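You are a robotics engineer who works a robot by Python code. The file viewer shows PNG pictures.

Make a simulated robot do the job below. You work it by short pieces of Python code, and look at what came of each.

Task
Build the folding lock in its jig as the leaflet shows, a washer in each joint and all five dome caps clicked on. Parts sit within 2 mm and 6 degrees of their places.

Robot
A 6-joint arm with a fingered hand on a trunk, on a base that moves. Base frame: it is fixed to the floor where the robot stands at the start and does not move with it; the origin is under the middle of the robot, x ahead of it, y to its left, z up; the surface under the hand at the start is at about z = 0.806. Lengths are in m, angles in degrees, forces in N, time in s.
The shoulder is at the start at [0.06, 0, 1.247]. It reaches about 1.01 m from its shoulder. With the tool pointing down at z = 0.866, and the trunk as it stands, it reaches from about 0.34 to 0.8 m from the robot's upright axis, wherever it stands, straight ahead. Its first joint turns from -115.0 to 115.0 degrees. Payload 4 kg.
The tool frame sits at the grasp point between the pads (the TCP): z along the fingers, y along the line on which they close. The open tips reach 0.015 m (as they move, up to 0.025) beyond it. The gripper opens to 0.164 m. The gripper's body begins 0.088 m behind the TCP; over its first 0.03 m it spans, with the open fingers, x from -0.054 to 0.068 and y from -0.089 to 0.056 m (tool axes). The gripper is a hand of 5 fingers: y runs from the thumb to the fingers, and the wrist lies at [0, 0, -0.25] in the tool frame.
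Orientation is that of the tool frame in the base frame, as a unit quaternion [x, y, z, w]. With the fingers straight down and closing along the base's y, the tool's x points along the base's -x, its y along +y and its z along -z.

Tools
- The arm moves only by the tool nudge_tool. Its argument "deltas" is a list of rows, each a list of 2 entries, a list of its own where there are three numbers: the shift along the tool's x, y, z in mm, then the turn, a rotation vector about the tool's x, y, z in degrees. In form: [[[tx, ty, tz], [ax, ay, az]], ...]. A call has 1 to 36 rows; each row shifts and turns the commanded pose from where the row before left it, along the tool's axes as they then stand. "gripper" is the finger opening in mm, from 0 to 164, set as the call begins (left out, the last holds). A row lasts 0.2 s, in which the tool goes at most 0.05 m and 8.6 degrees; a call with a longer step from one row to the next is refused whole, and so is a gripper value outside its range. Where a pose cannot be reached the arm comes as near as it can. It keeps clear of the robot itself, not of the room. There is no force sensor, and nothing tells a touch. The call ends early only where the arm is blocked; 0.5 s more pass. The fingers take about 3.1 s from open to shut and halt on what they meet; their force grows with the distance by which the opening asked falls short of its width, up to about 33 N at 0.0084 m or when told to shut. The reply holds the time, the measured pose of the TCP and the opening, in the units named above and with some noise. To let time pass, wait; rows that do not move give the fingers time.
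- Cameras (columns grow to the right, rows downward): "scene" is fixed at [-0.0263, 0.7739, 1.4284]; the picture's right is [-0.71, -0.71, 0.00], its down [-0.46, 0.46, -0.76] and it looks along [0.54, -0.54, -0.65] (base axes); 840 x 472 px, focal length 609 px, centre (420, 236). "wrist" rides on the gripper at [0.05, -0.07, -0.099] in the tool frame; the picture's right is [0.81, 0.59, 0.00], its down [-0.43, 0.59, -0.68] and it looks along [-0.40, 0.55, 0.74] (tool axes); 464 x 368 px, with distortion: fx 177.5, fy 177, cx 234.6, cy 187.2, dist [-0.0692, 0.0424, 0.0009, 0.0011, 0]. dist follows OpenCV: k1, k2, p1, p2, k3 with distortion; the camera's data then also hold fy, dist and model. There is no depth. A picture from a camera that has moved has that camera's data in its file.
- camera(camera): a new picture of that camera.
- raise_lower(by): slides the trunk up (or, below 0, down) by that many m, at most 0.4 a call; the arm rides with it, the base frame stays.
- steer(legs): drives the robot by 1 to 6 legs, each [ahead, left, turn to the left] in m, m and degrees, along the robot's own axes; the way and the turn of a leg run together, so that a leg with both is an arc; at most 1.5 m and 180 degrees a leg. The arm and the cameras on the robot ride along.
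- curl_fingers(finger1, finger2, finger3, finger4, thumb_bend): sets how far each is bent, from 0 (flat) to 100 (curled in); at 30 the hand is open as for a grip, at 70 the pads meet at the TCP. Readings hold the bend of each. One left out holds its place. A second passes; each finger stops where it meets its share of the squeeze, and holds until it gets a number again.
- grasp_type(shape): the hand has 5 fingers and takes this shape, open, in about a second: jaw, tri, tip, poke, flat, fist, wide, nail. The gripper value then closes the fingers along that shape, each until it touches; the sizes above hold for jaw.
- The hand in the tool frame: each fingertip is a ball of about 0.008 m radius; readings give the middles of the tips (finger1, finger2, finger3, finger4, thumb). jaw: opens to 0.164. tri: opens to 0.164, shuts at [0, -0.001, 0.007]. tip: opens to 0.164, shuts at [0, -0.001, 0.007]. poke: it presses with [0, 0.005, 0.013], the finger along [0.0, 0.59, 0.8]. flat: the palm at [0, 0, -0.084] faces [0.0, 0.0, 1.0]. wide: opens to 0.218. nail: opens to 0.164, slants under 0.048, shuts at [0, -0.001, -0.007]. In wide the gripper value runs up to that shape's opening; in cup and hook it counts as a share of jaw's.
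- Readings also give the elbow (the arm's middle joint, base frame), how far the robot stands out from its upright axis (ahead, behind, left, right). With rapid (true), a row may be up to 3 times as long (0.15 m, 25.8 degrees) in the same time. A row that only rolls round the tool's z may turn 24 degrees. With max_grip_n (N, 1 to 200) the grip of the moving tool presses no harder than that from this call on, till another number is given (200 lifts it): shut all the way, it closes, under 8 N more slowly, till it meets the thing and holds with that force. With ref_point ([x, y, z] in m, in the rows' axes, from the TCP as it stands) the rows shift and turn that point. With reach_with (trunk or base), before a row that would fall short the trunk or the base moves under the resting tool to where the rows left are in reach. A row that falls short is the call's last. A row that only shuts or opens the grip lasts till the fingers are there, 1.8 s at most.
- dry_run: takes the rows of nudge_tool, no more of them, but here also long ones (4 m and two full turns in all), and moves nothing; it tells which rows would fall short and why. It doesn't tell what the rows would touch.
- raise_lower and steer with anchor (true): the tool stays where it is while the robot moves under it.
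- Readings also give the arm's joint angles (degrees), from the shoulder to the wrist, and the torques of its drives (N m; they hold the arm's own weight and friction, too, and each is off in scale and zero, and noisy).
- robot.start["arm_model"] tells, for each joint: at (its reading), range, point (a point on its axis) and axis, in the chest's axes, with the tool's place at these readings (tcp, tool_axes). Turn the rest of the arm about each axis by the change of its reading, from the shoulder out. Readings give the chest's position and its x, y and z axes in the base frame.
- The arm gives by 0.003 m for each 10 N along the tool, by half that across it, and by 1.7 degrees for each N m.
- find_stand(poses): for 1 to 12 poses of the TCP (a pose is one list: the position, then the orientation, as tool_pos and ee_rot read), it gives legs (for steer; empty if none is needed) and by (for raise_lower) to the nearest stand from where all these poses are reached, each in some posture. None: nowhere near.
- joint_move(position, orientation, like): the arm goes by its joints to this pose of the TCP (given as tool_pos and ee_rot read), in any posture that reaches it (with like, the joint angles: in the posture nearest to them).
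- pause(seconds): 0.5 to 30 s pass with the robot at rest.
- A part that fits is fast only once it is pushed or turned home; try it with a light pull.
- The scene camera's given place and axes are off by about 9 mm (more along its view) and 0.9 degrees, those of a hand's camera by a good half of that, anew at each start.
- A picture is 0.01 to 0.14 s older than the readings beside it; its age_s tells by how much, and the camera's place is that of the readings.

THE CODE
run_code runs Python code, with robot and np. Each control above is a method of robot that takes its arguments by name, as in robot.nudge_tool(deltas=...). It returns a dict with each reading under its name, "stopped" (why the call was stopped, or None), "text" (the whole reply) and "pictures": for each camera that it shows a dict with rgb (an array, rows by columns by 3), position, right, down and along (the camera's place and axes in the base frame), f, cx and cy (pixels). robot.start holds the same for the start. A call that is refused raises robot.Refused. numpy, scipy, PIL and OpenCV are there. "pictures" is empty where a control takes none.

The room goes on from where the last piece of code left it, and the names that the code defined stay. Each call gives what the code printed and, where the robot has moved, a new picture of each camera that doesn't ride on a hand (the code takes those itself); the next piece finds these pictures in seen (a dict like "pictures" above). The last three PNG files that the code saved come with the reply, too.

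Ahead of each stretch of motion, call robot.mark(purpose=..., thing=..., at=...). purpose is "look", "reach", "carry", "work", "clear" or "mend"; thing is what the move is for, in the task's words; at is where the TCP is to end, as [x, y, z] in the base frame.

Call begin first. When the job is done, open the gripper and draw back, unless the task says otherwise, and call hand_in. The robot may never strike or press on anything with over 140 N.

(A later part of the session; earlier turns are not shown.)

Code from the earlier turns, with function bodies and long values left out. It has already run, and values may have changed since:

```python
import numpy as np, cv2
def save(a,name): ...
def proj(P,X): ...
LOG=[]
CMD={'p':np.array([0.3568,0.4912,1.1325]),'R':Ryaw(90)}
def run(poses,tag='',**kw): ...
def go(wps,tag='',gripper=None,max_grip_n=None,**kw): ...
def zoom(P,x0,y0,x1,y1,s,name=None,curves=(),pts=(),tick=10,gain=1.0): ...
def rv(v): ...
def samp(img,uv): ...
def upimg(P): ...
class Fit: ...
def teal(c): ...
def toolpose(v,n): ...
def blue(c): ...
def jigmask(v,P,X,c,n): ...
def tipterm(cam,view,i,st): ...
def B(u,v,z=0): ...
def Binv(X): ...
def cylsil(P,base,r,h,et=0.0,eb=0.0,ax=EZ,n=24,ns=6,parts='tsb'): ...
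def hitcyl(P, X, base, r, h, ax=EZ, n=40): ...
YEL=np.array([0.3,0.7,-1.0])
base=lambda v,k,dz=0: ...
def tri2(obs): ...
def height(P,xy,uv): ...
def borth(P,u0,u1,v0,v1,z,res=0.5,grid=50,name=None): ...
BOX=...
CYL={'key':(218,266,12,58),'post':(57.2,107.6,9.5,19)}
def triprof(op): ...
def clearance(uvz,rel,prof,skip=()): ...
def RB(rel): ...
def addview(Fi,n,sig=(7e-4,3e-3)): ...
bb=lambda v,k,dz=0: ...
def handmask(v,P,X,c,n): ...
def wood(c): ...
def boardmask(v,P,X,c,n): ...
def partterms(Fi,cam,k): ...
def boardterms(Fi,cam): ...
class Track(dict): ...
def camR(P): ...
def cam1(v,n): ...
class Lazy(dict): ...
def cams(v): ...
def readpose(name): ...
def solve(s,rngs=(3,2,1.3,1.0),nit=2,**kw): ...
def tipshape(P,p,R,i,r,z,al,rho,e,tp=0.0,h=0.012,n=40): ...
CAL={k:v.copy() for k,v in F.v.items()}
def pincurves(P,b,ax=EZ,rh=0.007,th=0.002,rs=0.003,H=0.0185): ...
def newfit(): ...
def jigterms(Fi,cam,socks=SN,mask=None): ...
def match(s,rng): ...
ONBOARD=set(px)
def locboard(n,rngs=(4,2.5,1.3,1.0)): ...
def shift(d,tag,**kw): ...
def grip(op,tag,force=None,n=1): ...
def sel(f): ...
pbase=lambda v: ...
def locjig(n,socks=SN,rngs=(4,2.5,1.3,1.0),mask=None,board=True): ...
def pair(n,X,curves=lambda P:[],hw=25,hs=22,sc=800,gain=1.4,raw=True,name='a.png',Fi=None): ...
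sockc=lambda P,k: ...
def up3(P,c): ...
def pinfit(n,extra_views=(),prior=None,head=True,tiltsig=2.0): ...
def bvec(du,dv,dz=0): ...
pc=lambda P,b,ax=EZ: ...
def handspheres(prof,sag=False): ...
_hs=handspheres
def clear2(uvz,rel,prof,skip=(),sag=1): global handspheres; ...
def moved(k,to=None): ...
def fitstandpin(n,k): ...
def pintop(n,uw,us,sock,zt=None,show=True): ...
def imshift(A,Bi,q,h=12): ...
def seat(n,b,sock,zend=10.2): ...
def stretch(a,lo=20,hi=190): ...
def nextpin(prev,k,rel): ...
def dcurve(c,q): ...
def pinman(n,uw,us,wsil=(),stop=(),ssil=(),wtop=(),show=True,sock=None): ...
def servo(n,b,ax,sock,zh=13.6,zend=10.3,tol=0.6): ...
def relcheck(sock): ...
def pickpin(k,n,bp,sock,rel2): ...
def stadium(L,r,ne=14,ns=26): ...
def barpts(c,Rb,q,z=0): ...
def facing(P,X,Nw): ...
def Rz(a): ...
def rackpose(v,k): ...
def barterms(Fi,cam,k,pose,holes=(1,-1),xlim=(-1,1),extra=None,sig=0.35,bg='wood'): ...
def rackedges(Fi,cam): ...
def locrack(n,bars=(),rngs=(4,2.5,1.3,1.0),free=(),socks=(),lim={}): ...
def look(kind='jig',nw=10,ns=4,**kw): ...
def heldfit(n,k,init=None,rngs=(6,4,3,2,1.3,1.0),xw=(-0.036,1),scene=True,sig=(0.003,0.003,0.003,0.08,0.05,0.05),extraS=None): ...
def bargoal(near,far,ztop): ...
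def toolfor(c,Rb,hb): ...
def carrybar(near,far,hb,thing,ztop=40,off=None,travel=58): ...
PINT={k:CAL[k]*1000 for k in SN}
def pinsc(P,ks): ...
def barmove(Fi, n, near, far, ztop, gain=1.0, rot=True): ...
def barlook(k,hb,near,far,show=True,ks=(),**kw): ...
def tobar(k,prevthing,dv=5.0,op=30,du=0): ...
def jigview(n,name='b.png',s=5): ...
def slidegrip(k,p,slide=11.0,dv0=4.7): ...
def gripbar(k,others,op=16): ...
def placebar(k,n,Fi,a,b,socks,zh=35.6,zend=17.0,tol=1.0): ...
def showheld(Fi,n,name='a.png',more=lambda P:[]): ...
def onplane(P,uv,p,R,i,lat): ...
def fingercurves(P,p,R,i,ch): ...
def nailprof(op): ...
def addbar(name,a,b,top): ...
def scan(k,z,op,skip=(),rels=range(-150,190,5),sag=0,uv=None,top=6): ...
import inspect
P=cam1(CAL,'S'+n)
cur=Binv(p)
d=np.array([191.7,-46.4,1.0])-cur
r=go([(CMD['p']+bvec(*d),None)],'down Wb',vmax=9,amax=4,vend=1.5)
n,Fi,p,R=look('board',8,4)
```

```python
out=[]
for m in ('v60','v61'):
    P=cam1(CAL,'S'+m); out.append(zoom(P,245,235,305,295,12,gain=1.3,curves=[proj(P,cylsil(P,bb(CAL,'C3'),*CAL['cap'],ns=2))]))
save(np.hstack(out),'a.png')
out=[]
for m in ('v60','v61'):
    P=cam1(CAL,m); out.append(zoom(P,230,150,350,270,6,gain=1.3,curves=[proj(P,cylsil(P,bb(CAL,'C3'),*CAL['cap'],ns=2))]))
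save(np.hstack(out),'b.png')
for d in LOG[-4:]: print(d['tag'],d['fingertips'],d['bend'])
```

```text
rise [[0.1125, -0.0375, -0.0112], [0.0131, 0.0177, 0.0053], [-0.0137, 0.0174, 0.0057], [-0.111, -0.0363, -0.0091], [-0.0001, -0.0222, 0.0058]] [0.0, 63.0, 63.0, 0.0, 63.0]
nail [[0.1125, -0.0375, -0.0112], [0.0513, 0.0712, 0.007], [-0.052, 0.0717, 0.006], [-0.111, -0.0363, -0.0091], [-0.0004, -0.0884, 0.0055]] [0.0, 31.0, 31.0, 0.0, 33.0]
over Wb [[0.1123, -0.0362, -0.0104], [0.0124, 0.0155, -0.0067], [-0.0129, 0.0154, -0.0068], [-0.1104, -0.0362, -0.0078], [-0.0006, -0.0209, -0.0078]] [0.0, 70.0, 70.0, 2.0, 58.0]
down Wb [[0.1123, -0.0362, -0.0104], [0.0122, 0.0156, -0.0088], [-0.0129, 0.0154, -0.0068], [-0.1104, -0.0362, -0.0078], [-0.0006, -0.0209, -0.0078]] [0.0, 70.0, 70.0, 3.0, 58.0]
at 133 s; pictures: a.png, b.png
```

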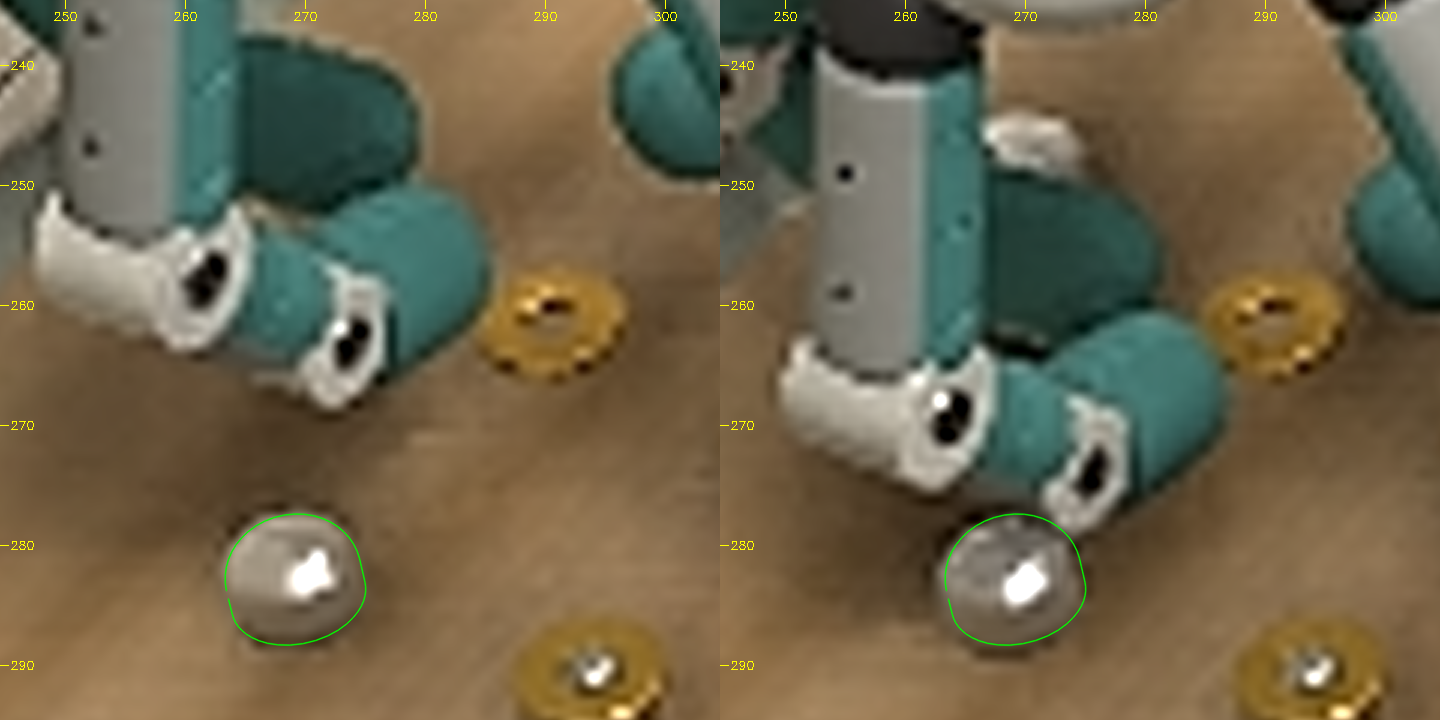

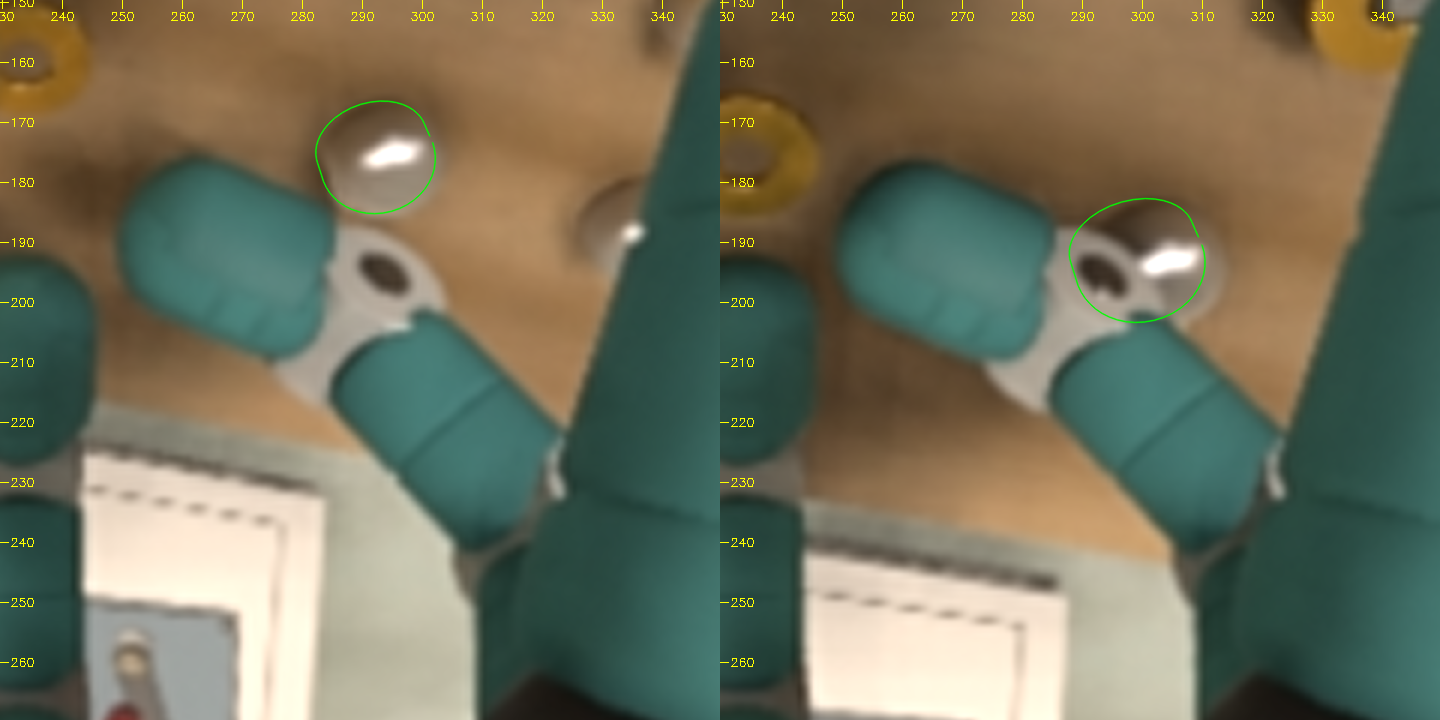

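```python
r=run([(CMD['p']+bvec(-0.3,-0.5,-2.4),CMD['R'])],'down2 Wb'); print(r['fingertips'],r['bend'],r['joint torques'])
n,Fi,p,R=look('board',8,4)
pair(n,B(191.7,-46.4,0),name='a.png',hw=50,hs=40,sc=800,raw=False)
```

```text
down2 Wb rows 1 t 133.2 stopped None cmd [0.5816 0.4373 0.8045] err mm [-1.3  0.2  2.4] deg [-0.23  0.04 -0.26] open 0.0251 trunk 0.215
[[0.1123, -0.0362, -0.0104], [0.0122, 0.0156, -0.0088], [-0.0129, 0.0154, -0.0068], [-0.1104, -0.0362, -0.0078], [-0.0006, -0.0209, -0.0078]] [0.0, 70.0, 70.0, 3.0, 58.0] [1.86, -25.06, -0.33, -7.91, -0.04, 0.18, -0.16]
v62 tool [191.99 -46.     0.33] -cmd [-1.67  0.65  1.81] rot [-0.1  -0.01 -0.4 ] vs reading [-0.5 -0.3 -0.1  1.4 -0.9 -1.9] sd [0.03 0.03 0.05 0.55 0.76 0.61]
at 133 s; pictures: scene, a.png
```

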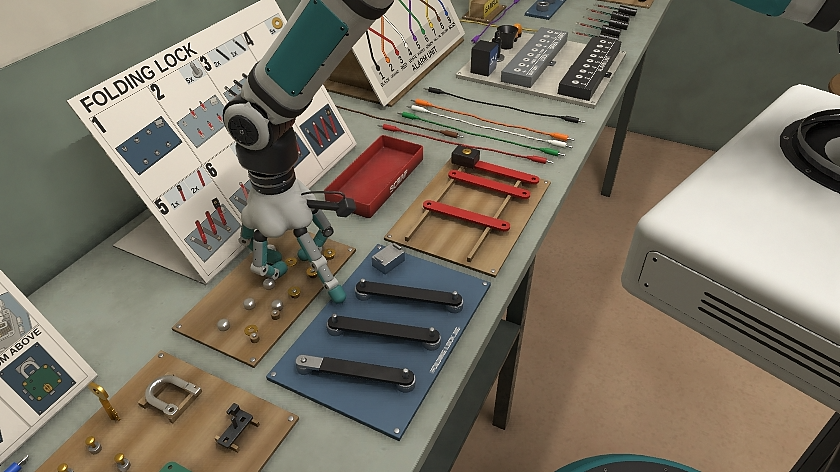

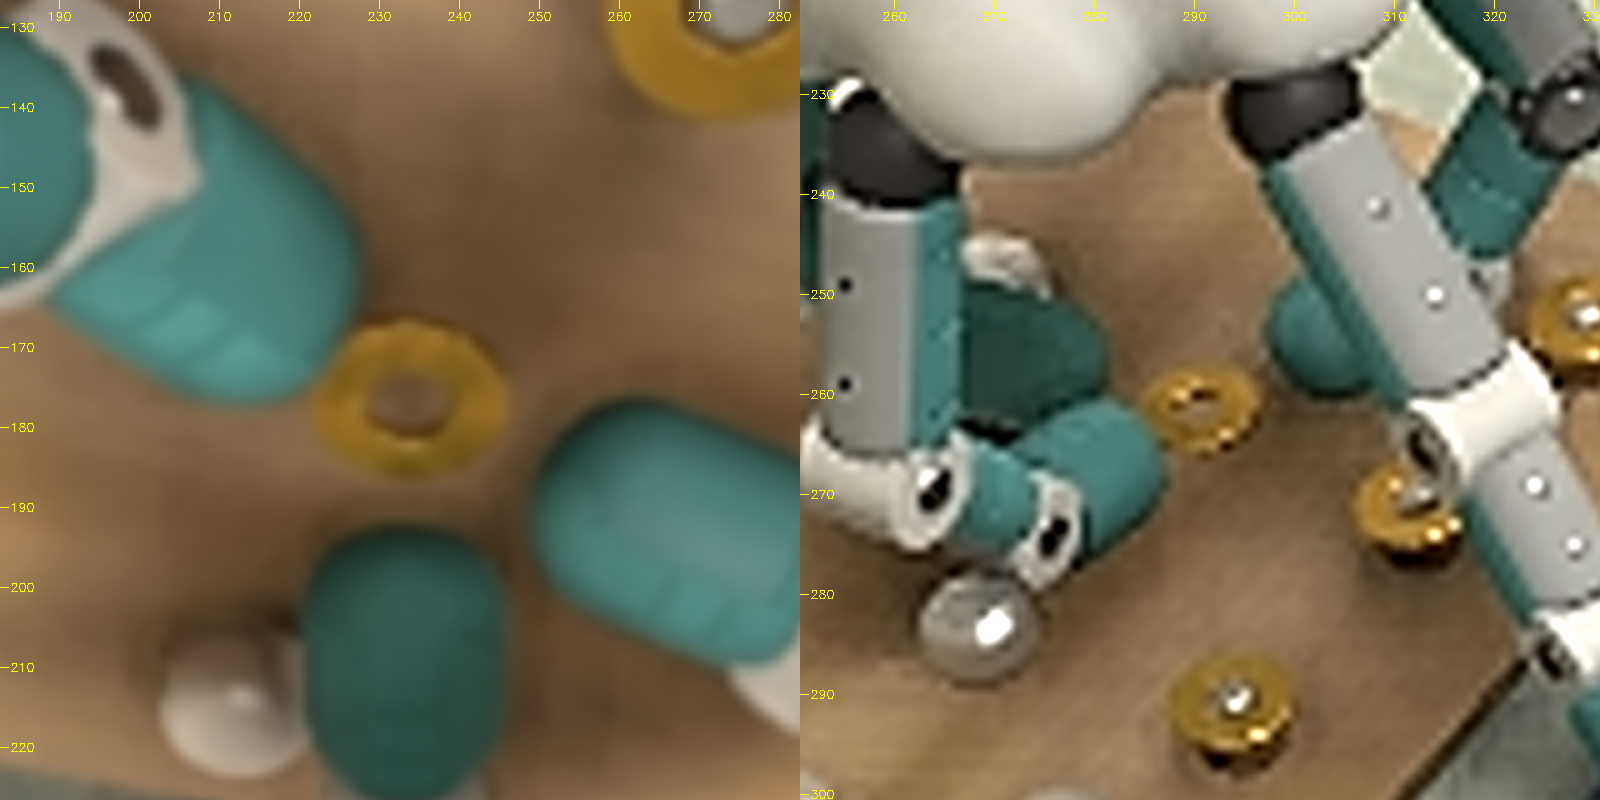

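```python
r=grip(0,'grip Wb',force=5); print(r['fingertips'],r['bend'],r['joint torques'])
n,Fi,p,R=look('board',8,4)
pair(n,B(191.7,-46.4,0),name='a.png',hw=40,hs=30,sc=800,raw=False)
```

```text
grip Wb rows 1 t 134.0 stopped None cmd [0.5816 0.4373 0.8045] err mm [-2.9 -0.   0.8] deg [-0.34  0.05 -0.26] open 0.0115 trunk 0.215
[[0.1123, -0.0362, -0.0104], [0.0084, 0.0098, -0.0069], [-0.0084, 0.0109, -0.0071], [-0.1104, -0.0362, -0.0078], [-0.0002, -0.0138, -0.0071]] [0.0, 73.0, 73.0, 3.0, 62.0] [1.42, -24.46, -0.47, -8.01, -0.08, -0.04, -0.1]
v63 tool [ 1.9148e+02 -4.6140e+01  1.7000e-01] -cmd [-2.11  0.35  1.65] rot [-0.15  0.03 -0.38] vs reading [ 0.1 -0.3  0.5  1.8 -0.8 -1.5] sd [0.03 0.03 0.05 0.54 0.81 0.6 ]
at 134 s; pictures: scene, a.png
```

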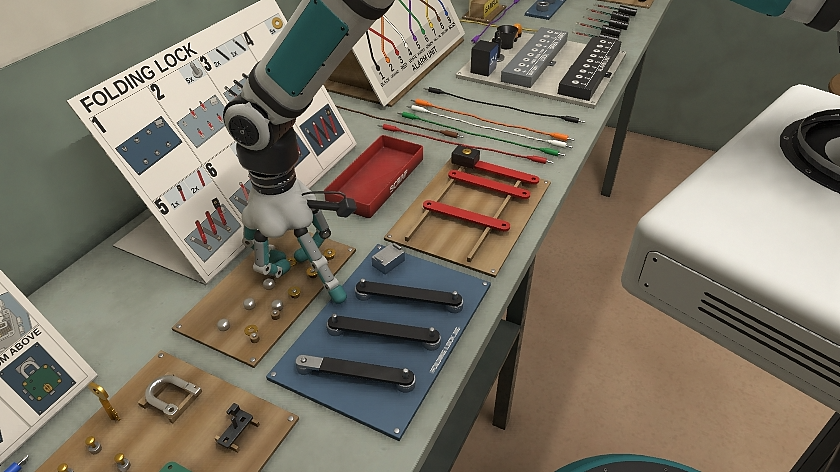

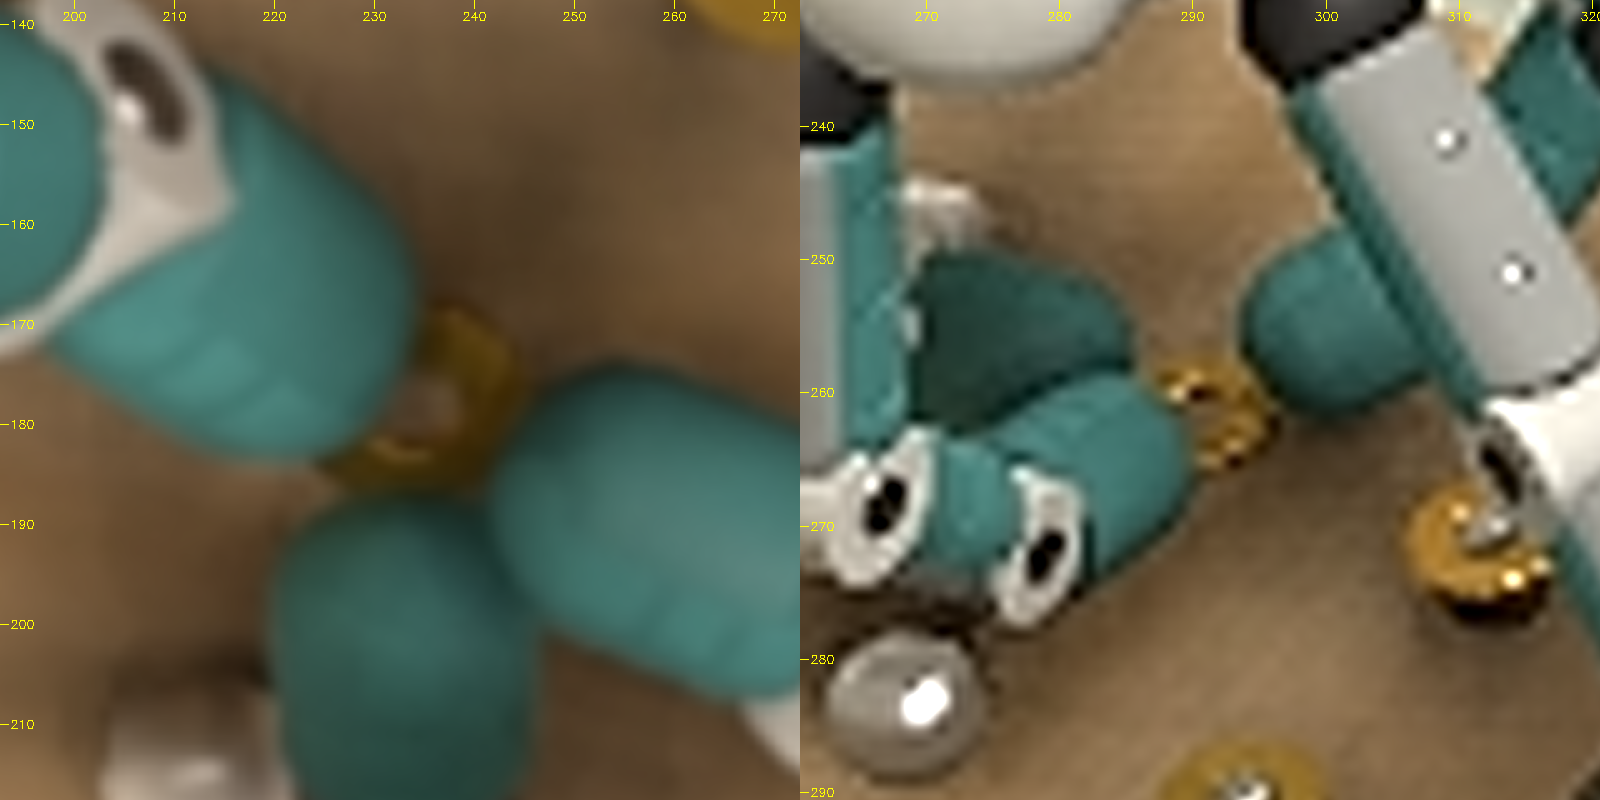

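```python
robot.mark(purpose='carry',thing='first washer',at=list(B(*PINT['F2'],22)))
p0=CMD['p'].copy()
r=run([(p0+[0,0,z/1000],CMD['R']) for z in (4,11,19,25)],'lift Wb'); print(r['fingertips'],r['bend'],r['joint torques'])
ONBOARD.discard('Wb')
n,Fi,p,R=look('board',8,4)
pair(n,p+[0,0,-0.005],name='a.png',hw=40,hs=30,sc=800,raw=False)
```

```text
lift Wb rows 4 t 135.2 stopped None cmd [0.5816 0.4373 0.8295] err mm [-1.5 -0.9 -0.1] deg [-0.32  0.17 -0.26] open 0.012 trunk 0.215
[[0.1014, -0.0336, -0.0008], [0.0093, 0.0106, -0.0082], [-0.0084, 0.0109, -0.0071], [-0.0993, -0.0328, 0.0011], [0.0, -0.0124, -0.008]] [16.0, 73.0, 73.0, 17.0, 61.0] [1.28, -26.2, -0.32, -9.98, -0.05, 0.07, -0.11]
v64 tool [191.69 -47.34  23.79] -cmd [-1.53 -0.72  0.26] rot [-0.12  0.06 -0.33] vs reading [ 0.   0.1  0.3  2.8 -1.8 -1.3] sd [0.03 0.04 0.07 0.62 0.96 0.7 ]
at 135 s; pictures: scene, a.png
```

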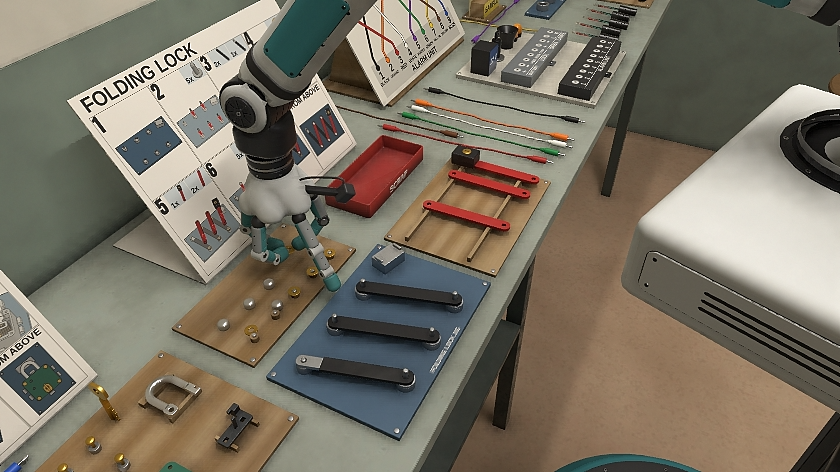

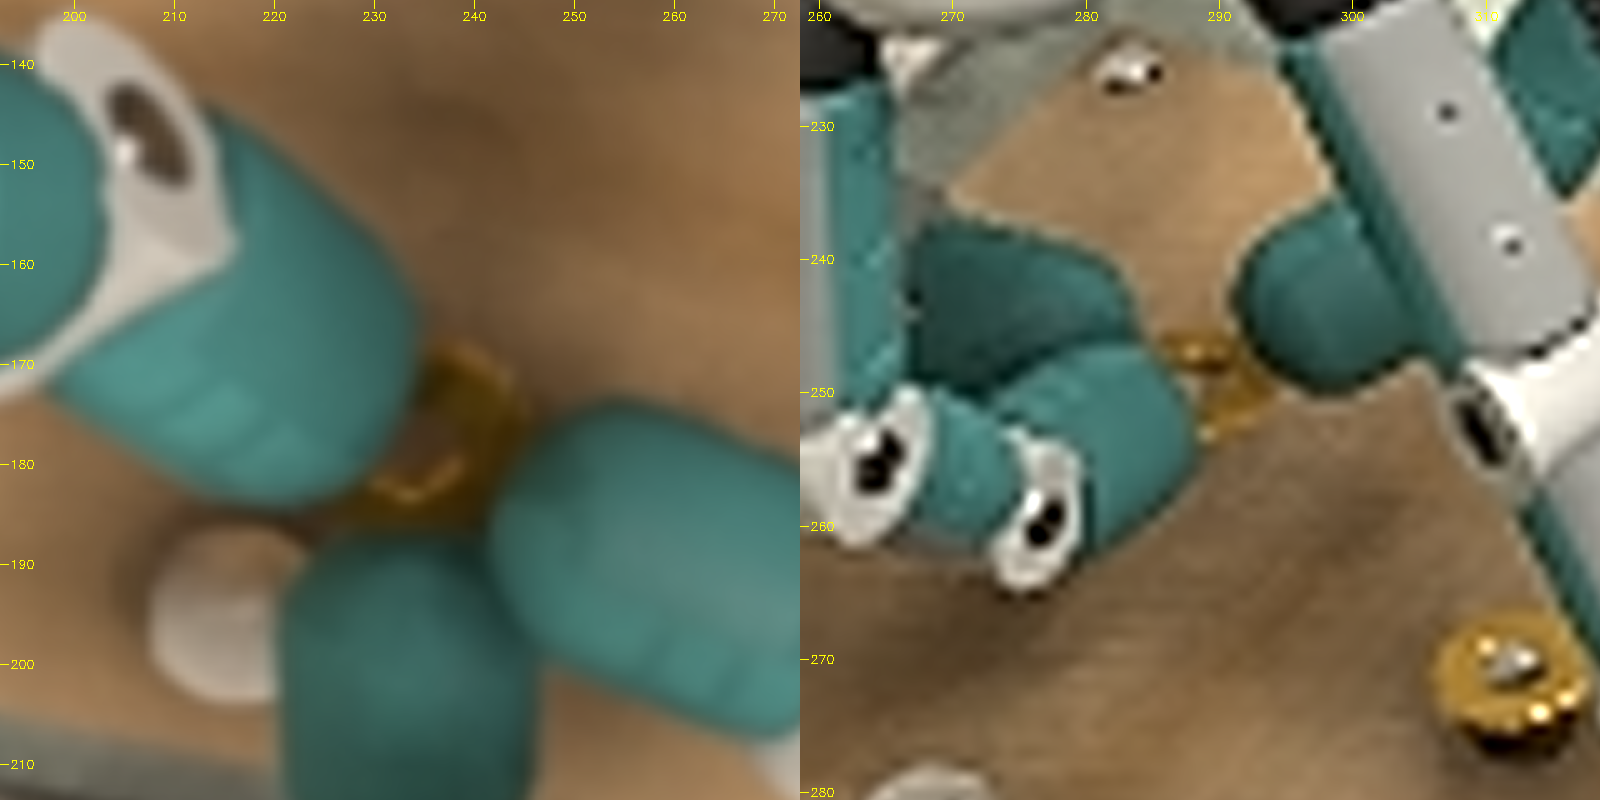

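```python
moved('Wb')
def washfit(n,init=(0,0,0.0013),sig=(0.002,0.002,0.0006),rngs=(3,2,1.3,1.0),scene=True,show=True,more=lambda P:[],tilt=0.03):
    Fi=newfit(); Fi.add('hw',np.r_[init[:3],0,0],[*sig,tilt,tilt]); Fi.add('rh',[0.0037],0.0002)
    def pose(v):
        p,R=toolpose(v,n); return p+R@v['hw'][:3],-(R@rv(np.r_[v['hw'][3:],0]))[:,2]
    def rim(v,P):
        c,ax=pose(v); return cylsil(P,c-ax*0.0004,v['wash'][0],v['wash'][2],0.0003,0.0003,ax=ax,ns=1)
    def hole(v,P):
        c,ax=pose(v); e1=np.cross(ax,[1,0,0]); e1/=np.linalg.norm(e1); e2=np.cross(ax,e1); a=np.linspace(0,2*np.pi,32)
        N=np.outer(np.cos(a),e1)+np.outer(np.sin(a),e2); w=P['position']-c; s=np.sign(N@w)
        return c+N*v['rh'][0]+np.outer(s,ax)*0.0003
    def mk(v,P,X,c,nn):
        up=upimg(P); f=lambda o:samp(up,(c+nn*o+0.5)*3-0.5)
        return ~teal(f(1.8))&~teal(f(-1.8))&~teal(f(0))
    for cam in [n]+(['S'+n] if scene else []):
        Fi.term(cam,rim,ch=YEL,mask=mk,name='rim',thr=2,sig=0.3)
        Fi.term(cam,hole,ch=YEL,mask=mk,name='hole',thr=2,sig=0.4 if cam[0]!='S' else 0.8)
    Fi.solve(rngs); Fi.pose=pose; c,ax=pose(Fi.v)
    print('washer in hand',(Fi.v['hw'][:3]*1000).round(2),np.degrees(Fi.v['hw'][3:]).round(1),'sd',(Fi.sd['hw'][:3]*1000).round(2),'rh',(Fi.v['rh']*1000).round(2),'at',Binv(c).round(2),[(t['name'],int(t['ok'].sum())) for t in Fi.terms])
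    if show: pair(n,c,Fi=Fi,hw=22,hs=16,sc=700,gain=1.8,curves=more)
    return Fi
Fw=washfit(n)
print(CYL.keys(),BOX.keys() if isinstance(BOX,dict) else BOX)
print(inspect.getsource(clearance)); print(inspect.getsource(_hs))
for k in ['N1','F1','N2','F2','N3']:
    o=[(rel,clear2([*PINT[k],21],rel,nailprof(12),[x for x in list(CYL)+list(BOX) if x.endswith(k)],1)) for rel in range(-150,190,10)]
    print(k,o)
```

```text
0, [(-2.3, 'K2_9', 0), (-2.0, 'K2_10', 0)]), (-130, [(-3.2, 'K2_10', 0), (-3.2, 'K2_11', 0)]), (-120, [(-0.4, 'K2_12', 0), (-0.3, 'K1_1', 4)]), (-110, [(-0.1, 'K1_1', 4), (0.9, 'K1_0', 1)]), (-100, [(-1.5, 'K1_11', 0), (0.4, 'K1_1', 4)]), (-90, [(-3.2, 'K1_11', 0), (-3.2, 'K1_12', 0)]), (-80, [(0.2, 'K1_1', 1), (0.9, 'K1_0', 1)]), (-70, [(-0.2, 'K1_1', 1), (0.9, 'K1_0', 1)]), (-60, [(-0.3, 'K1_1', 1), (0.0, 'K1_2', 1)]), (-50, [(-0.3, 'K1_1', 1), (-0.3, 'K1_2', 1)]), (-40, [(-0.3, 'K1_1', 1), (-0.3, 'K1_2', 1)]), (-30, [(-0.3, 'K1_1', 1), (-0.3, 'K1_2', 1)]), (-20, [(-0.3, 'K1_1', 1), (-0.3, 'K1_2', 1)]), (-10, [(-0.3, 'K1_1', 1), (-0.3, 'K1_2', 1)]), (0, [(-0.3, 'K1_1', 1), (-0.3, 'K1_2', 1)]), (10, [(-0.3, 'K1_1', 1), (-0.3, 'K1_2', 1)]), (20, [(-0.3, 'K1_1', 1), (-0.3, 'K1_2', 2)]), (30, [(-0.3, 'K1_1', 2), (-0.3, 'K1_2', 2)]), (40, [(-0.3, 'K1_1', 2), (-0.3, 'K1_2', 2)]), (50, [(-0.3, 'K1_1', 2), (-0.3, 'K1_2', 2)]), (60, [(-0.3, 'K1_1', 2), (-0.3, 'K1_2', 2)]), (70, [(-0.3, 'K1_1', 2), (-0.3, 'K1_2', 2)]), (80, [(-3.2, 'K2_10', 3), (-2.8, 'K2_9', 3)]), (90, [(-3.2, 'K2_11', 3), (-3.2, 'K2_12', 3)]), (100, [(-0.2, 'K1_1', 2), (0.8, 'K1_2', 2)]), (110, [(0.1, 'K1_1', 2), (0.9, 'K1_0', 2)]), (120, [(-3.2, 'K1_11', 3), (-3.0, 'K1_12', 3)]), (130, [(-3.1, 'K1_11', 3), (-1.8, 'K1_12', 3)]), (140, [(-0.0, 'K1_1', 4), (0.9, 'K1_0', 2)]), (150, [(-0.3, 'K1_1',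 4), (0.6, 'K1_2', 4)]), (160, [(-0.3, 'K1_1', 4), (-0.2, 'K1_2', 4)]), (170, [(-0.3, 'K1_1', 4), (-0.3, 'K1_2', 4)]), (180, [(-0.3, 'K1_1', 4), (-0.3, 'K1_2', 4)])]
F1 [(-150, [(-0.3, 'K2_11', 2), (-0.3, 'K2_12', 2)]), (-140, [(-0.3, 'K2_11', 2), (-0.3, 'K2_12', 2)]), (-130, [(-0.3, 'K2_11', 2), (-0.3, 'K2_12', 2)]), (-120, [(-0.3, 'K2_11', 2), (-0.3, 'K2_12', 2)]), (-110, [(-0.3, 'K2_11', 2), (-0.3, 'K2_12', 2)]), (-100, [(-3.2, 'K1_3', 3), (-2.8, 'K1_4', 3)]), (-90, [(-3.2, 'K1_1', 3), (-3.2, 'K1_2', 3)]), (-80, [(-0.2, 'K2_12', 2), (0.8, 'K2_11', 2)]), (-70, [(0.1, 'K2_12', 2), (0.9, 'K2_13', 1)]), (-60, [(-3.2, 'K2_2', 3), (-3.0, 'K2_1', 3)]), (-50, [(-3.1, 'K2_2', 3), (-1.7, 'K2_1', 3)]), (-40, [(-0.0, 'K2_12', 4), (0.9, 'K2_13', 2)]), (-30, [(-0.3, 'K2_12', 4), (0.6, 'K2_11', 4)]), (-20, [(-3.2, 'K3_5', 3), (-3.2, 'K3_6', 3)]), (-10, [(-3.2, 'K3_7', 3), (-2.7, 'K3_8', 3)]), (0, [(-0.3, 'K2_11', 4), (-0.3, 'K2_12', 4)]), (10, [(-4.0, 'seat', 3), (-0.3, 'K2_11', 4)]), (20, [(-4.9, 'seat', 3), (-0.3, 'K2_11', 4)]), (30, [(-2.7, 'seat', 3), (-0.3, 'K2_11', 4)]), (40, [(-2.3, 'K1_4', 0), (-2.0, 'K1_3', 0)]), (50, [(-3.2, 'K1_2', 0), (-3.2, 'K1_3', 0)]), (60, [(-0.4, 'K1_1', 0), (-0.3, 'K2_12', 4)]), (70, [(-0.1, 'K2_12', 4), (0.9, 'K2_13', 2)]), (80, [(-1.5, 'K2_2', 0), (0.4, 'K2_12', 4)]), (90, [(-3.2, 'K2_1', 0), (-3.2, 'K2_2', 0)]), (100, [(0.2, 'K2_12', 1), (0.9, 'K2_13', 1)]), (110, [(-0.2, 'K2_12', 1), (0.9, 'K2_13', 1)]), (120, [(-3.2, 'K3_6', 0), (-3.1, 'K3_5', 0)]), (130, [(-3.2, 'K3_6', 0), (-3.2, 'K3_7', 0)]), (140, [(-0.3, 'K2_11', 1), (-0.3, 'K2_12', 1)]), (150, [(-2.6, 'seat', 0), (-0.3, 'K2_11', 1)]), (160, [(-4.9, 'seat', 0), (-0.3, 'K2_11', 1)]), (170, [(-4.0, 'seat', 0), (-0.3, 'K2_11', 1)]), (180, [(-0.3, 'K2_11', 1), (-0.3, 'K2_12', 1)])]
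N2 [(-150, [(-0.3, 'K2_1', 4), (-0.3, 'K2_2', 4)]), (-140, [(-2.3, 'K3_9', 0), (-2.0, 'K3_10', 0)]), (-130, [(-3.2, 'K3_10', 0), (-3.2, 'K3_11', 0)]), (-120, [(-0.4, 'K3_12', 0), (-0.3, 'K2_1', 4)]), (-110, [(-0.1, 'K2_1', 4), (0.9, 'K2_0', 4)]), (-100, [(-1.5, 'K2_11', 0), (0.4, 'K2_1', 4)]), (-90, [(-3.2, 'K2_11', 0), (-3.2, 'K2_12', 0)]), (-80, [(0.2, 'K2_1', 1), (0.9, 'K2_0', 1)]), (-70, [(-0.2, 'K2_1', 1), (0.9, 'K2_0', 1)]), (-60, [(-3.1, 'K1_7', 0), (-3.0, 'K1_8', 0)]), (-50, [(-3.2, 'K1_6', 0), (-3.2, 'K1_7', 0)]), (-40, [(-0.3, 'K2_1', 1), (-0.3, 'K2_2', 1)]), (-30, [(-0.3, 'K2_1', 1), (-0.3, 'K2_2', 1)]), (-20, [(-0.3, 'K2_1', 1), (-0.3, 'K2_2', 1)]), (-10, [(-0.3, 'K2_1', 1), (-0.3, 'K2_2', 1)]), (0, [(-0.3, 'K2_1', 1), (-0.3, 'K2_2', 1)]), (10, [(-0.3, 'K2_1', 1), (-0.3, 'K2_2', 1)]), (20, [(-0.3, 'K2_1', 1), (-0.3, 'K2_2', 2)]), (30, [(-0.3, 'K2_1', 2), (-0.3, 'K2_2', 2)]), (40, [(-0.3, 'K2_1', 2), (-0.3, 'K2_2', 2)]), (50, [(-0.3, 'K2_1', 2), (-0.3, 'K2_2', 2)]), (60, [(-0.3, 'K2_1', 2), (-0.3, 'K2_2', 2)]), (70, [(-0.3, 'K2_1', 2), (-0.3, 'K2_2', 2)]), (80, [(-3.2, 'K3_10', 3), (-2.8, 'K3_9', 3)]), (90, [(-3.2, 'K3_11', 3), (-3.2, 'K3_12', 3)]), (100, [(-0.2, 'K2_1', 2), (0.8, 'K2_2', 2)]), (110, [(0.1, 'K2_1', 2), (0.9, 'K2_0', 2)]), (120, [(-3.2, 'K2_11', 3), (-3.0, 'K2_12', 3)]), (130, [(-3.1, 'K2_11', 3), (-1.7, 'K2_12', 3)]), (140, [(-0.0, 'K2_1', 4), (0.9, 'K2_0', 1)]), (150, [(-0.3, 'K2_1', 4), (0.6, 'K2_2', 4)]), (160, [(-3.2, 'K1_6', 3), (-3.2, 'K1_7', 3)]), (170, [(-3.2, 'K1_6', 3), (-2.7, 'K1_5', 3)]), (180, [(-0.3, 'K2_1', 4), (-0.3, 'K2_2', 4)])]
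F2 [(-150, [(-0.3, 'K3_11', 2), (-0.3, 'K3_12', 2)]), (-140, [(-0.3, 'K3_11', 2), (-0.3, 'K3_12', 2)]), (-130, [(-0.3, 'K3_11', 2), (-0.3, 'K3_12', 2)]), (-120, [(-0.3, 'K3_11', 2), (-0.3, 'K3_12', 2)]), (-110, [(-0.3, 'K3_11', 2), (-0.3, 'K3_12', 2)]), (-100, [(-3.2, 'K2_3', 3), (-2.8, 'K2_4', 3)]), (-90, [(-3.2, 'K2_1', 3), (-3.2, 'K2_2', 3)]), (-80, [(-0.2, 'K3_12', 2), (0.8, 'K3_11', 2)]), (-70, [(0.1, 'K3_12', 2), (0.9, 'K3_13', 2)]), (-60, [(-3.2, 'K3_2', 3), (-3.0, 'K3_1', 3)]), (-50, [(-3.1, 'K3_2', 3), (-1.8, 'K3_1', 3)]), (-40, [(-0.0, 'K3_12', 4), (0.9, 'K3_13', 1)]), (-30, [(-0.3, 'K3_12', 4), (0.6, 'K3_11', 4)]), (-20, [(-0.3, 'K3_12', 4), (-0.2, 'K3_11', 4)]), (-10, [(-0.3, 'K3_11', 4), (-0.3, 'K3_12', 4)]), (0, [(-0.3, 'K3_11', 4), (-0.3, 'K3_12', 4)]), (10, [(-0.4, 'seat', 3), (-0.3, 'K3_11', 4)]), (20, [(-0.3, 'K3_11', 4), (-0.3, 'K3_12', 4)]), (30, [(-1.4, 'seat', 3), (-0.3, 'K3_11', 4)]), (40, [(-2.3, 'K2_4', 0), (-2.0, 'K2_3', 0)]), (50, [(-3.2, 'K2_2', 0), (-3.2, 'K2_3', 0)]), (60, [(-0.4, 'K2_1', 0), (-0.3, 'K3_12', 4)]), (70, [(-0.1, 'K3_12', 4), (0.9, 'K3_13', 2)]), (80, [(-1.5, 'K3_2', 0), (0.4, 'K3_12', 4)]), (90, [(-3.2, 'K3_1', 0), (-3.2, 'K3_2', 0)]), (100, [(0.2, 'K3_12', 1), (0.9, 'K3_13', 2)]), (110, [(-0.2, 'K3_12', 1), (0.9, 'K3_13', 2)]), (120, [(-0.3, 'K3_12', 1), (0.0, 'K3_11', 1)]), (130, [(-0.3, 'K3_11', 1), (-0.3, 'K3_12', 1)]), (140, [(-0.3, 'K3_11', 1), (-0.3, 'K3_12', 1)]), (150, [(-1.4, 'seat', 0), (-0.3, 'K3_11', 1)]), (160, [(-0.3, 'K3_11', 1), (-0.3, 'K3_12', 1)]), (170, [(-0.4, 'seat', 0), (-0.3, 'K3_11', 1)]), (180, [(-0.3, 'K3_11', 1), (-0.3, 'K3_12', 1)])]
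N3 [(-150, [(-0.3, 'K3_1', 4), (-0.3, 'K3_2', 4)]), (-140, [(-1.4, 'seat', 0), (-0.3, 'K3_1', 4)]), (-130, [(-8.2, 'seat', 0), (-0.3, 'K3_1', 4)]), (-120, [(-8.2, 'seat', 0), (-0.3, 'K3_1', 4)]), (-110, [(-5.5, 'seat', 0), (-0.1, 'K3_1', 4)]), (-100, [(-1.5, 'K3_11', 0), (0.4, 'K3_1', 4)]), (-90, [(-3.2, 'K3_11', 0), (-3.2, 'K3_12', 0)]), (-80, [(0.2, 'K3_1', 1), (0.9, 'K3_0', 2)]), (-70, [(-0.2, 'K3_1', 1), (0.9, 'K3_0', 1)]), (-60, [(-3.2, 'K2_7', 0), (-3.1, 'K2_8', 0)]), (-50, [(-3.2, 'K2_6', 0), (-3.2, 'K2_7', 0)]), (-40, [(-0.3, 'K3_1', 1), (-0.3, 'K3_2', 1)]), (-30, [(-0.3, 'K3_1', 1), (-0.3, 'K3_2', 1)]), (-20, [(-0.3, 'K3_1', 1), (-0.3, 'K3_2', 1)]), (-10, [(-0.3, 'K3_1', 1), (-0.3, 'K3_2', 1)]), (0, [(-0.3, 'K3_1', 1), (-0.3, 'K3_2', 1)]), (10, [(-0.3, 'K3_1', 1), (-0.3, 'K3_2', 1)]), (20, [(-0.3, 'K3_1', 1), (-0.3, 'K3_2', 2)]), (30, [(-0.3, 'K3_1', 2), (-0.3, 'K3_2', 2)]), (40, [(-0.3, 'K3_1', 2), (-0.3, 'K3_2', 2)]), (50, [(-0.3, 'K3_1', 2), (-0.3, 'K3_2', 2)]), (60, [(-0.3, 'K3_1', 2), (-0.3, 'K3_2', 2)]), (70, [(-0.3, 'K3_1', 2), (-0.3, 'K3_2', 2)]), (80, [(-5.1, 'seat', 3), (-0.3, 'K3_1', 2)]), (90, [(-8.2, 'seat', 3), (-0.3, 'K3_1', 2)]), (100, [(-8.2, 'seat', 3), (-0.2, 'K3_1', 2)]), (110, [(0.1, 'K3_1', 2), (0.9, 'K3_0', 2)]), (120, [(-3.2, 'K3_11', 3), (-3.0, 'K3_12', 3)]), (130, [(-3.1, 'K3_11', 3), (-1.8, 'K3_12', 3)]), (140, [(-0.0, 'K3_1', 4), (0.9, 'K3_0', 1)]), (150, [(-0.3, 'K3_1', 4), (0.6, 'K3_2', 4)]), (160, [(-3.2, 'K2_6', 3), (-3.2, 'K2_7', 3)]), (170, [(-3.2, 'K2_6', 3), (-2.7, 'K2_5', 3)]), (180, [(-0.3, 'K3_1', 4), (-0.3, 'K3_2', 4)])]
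at 135 s; pictures: a.png
```

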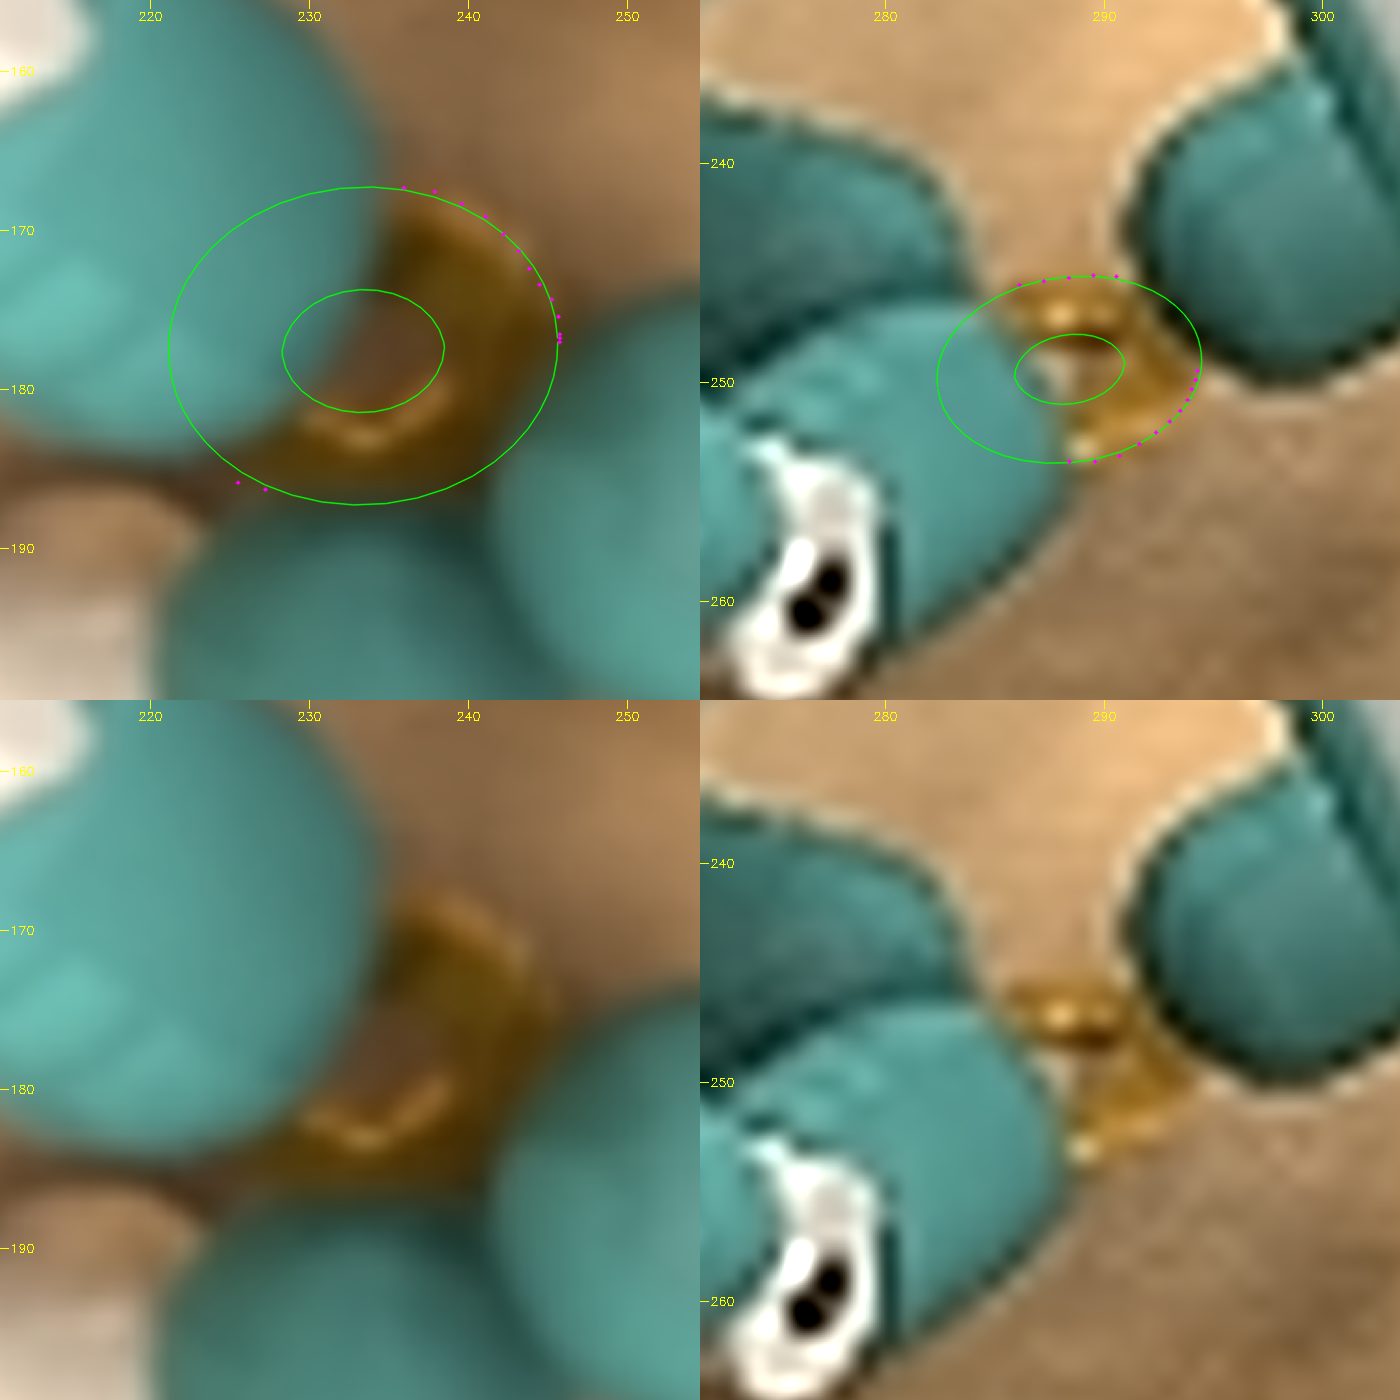

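```python
print(YEL)
print([k for k in CYL if '_' not in k],BOX)
def freeyaw(k,z,op,rels=range(-150,190,5),thr=-0.35):
    sk=[x for x in list(CYL)+list(BOX) if x.endswith(k)]
    out=[]
    for rel in rels:
        global handspheres
        handspheres=lambda p:np.array([s for s in _hs(p,1) if np.hypot(s[0],s[1])>(0.07 if abs(np.asarray(_hs(p,1))[:,:2]).max()<1 else 70)])
        out.append((rel,clearance([*PINT[k],z],rel,nailprof(op),sk)[0][0]))
    return out
```

```text
[ 0.3  0.7 -1. ]
['key', 'post', 'C1', 'C2', 'C3', 'C4', 'C5', 'Wa', 'W3', 'W4', 'W5', 'peg0', 'pegtip0', 'peg1', 'pegtip1', 'peg2', 'pegtip2', 'peg3', 'pegtip3', 'peg4', 'pegtip4', 'sockN1', 'sockF1', 'sockN2', 'sockF2', 'sockN3', 'pinF1', 'pinF2', 'pinN1', 'pinN2', 'pinN3', 'C1t', 'C2t', 'C3t', 'C4t', 'C5t'] {'scrap': (141, 229, -391, -196, 20), 'shackle': (145, 205, 192, 240, 17), 'bolt': (62, 95, 195, 245, 18), 'seat': (35, 80, -135, -80, 22), 'lockbody': (33, 74, -425, -383, 38), 'rackbars': (-80, 70, -415, -243, 13), 'rails': (-52, 60, -415, -166, 8)}
at 135 s; pictures: none, as the robot has not moved
```

```python
def spareclear(uvz,rel,skip=()):
    global handspheres
    def hs(pf):
        H=_hs(pf,2); return H[(H[:,4]==0)|(H[:,4]==3)|(H[:,4]>4)]
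    handspheres=hs
    return clearance(uvz,rel,nailprof(12),skip)[0]
def freeyaw(uv,z,rels=range(-150,190,5),thr=2):
    return [(rel,int(spareclear([*uv,z],rel)[0])) for rel in rels if spareclear([*uv,z],rel)[0]>thr]
for k in ['N1','F1','N2','F2','N3']: print(k,freeyaw(PINT[k],20,range(-40,120,5)))
def washfit(n,init=(0,0,0.0013),sig=(0.002,0.002,0.0006),rngs=(3,2,1.3,1.0),scene=True,show=True,more=lambda P:[],tilt=0.03,usehole=True):
    Fi=newfit(); Fi.add('hw',np.r_[init[:3],0,0],[*sig,tilt,tilt]); Fi.add('rh',[0.0037],0.0003)
    def pose(v):
        p,R=toolpose(v,n); return p+R@v['hw'][:3],-(R@rv(np.r_[v['hw'][3:],0]))[:,2]
    def rim(v,P):
        c,ax=pose(v); return cylsil(P,c-ax*0.0004,v['wash'][0],v['wash'][2],0.0003,0.0003,ax=ax,ns=1)
    def hole(v,P):
        c,ax=pose(v); e1=np.cross(ax,[1,0,0]); e1/=np.linalg.norm(e1); e2=np.cross(ax,e1); a=np.linspace(0,2*np.pi,32)
        N=np.outer(np.cos(a),e1)+np.outer(np.sin(a),e2); w=P['position']-c; s=np.sign(N@w)
        return c+N*v['rh'][0]+np.outer(s,ax)*0.0003
    def mk(v,P,X,c,nn):
        up=upimg(P); f=lambda o:samp(up,(c+nn*o+0.5)*3-0.5)
        return ~teal(f(1.8))&~teal(f(-1.8))&~teal(f(0))
    for cam in [n]+(['S'+n] if scene else []):
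        Fi.term(cam,rim,ch=YEL,mask=mk,name='rim',thr=2,sig=0.3)
        if usehole and cam[0]!='S': Fi.term(cam,hole,ch=-np.array(YEL),mask=mk,name='hole',thr=2,sig=0.3)
    Fi.solve(rngs); Fi.pose=pose; c,ax=pose(Fi.v)
    print('washer in hand',(Fi.v['hw'][:3]*1000).round(2),np.degrees(Fi.v['hw'][3:]).round(1),'sd',(Fi.sd['hw'][:3]*1000).round(2),'rh',(Fi.v['rh']*1000).round(2),'at',Binv(c).round(2),[(t['name'],int(t['ok'].sum())) for t in Fi.terms])
    if show: pair(n,c,Fi=Fi,hw=22,hs=16,sc=600,gain=1.8,curves=more)
    return Fi
Fw=washfit(n)
Fw63=washfit('v63',show=False)
```

```text
N1 [(-40, 49), (-35, 52), (-30, 47), (-25, 41), (-20, 35), (-15, 29), (-10, 23), (-5, 17), (0, 11), (5, 6), (10, 2), (30, 2), (35, 2), (100, 4), (105, 9)]
F1 [(-40, 5), (-35, 9)]
N2 [(-10, 2), (-5, 6), (0, 11), (5, 6), (10, 2), (30, 2), (35, 2), (100, 4), (105, 9)]
F2 [(-40, 5), (-35, 10), (-30, 5), (-5, 2), (65, 6)]
N3 [(-10, 2), (-5, 6), (0, 11), (5, 17), (10, 18), (15, 10), (20, 3), (55, 4), (60, 8), (65, 13), (70, 5)]
washer in hand [-0.03  0.48  0.98] [-1.  -3.1] sd [0.15 0.22 0.27] rh [3.45] at [192.   -46.98  22.81] [('rim', 15), ('hole', 18), ('rim', 16)]
washer in hand [-0.34  0.67  1.02] [-0.5 -1.2] sd [0.16 0.22 0.28] rh [3.75] at [192.14 -45.81  -0.85] [('rim', 15), ('hole', 20), ('rim', 18)]
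at 135 s; pictures: a.png
```

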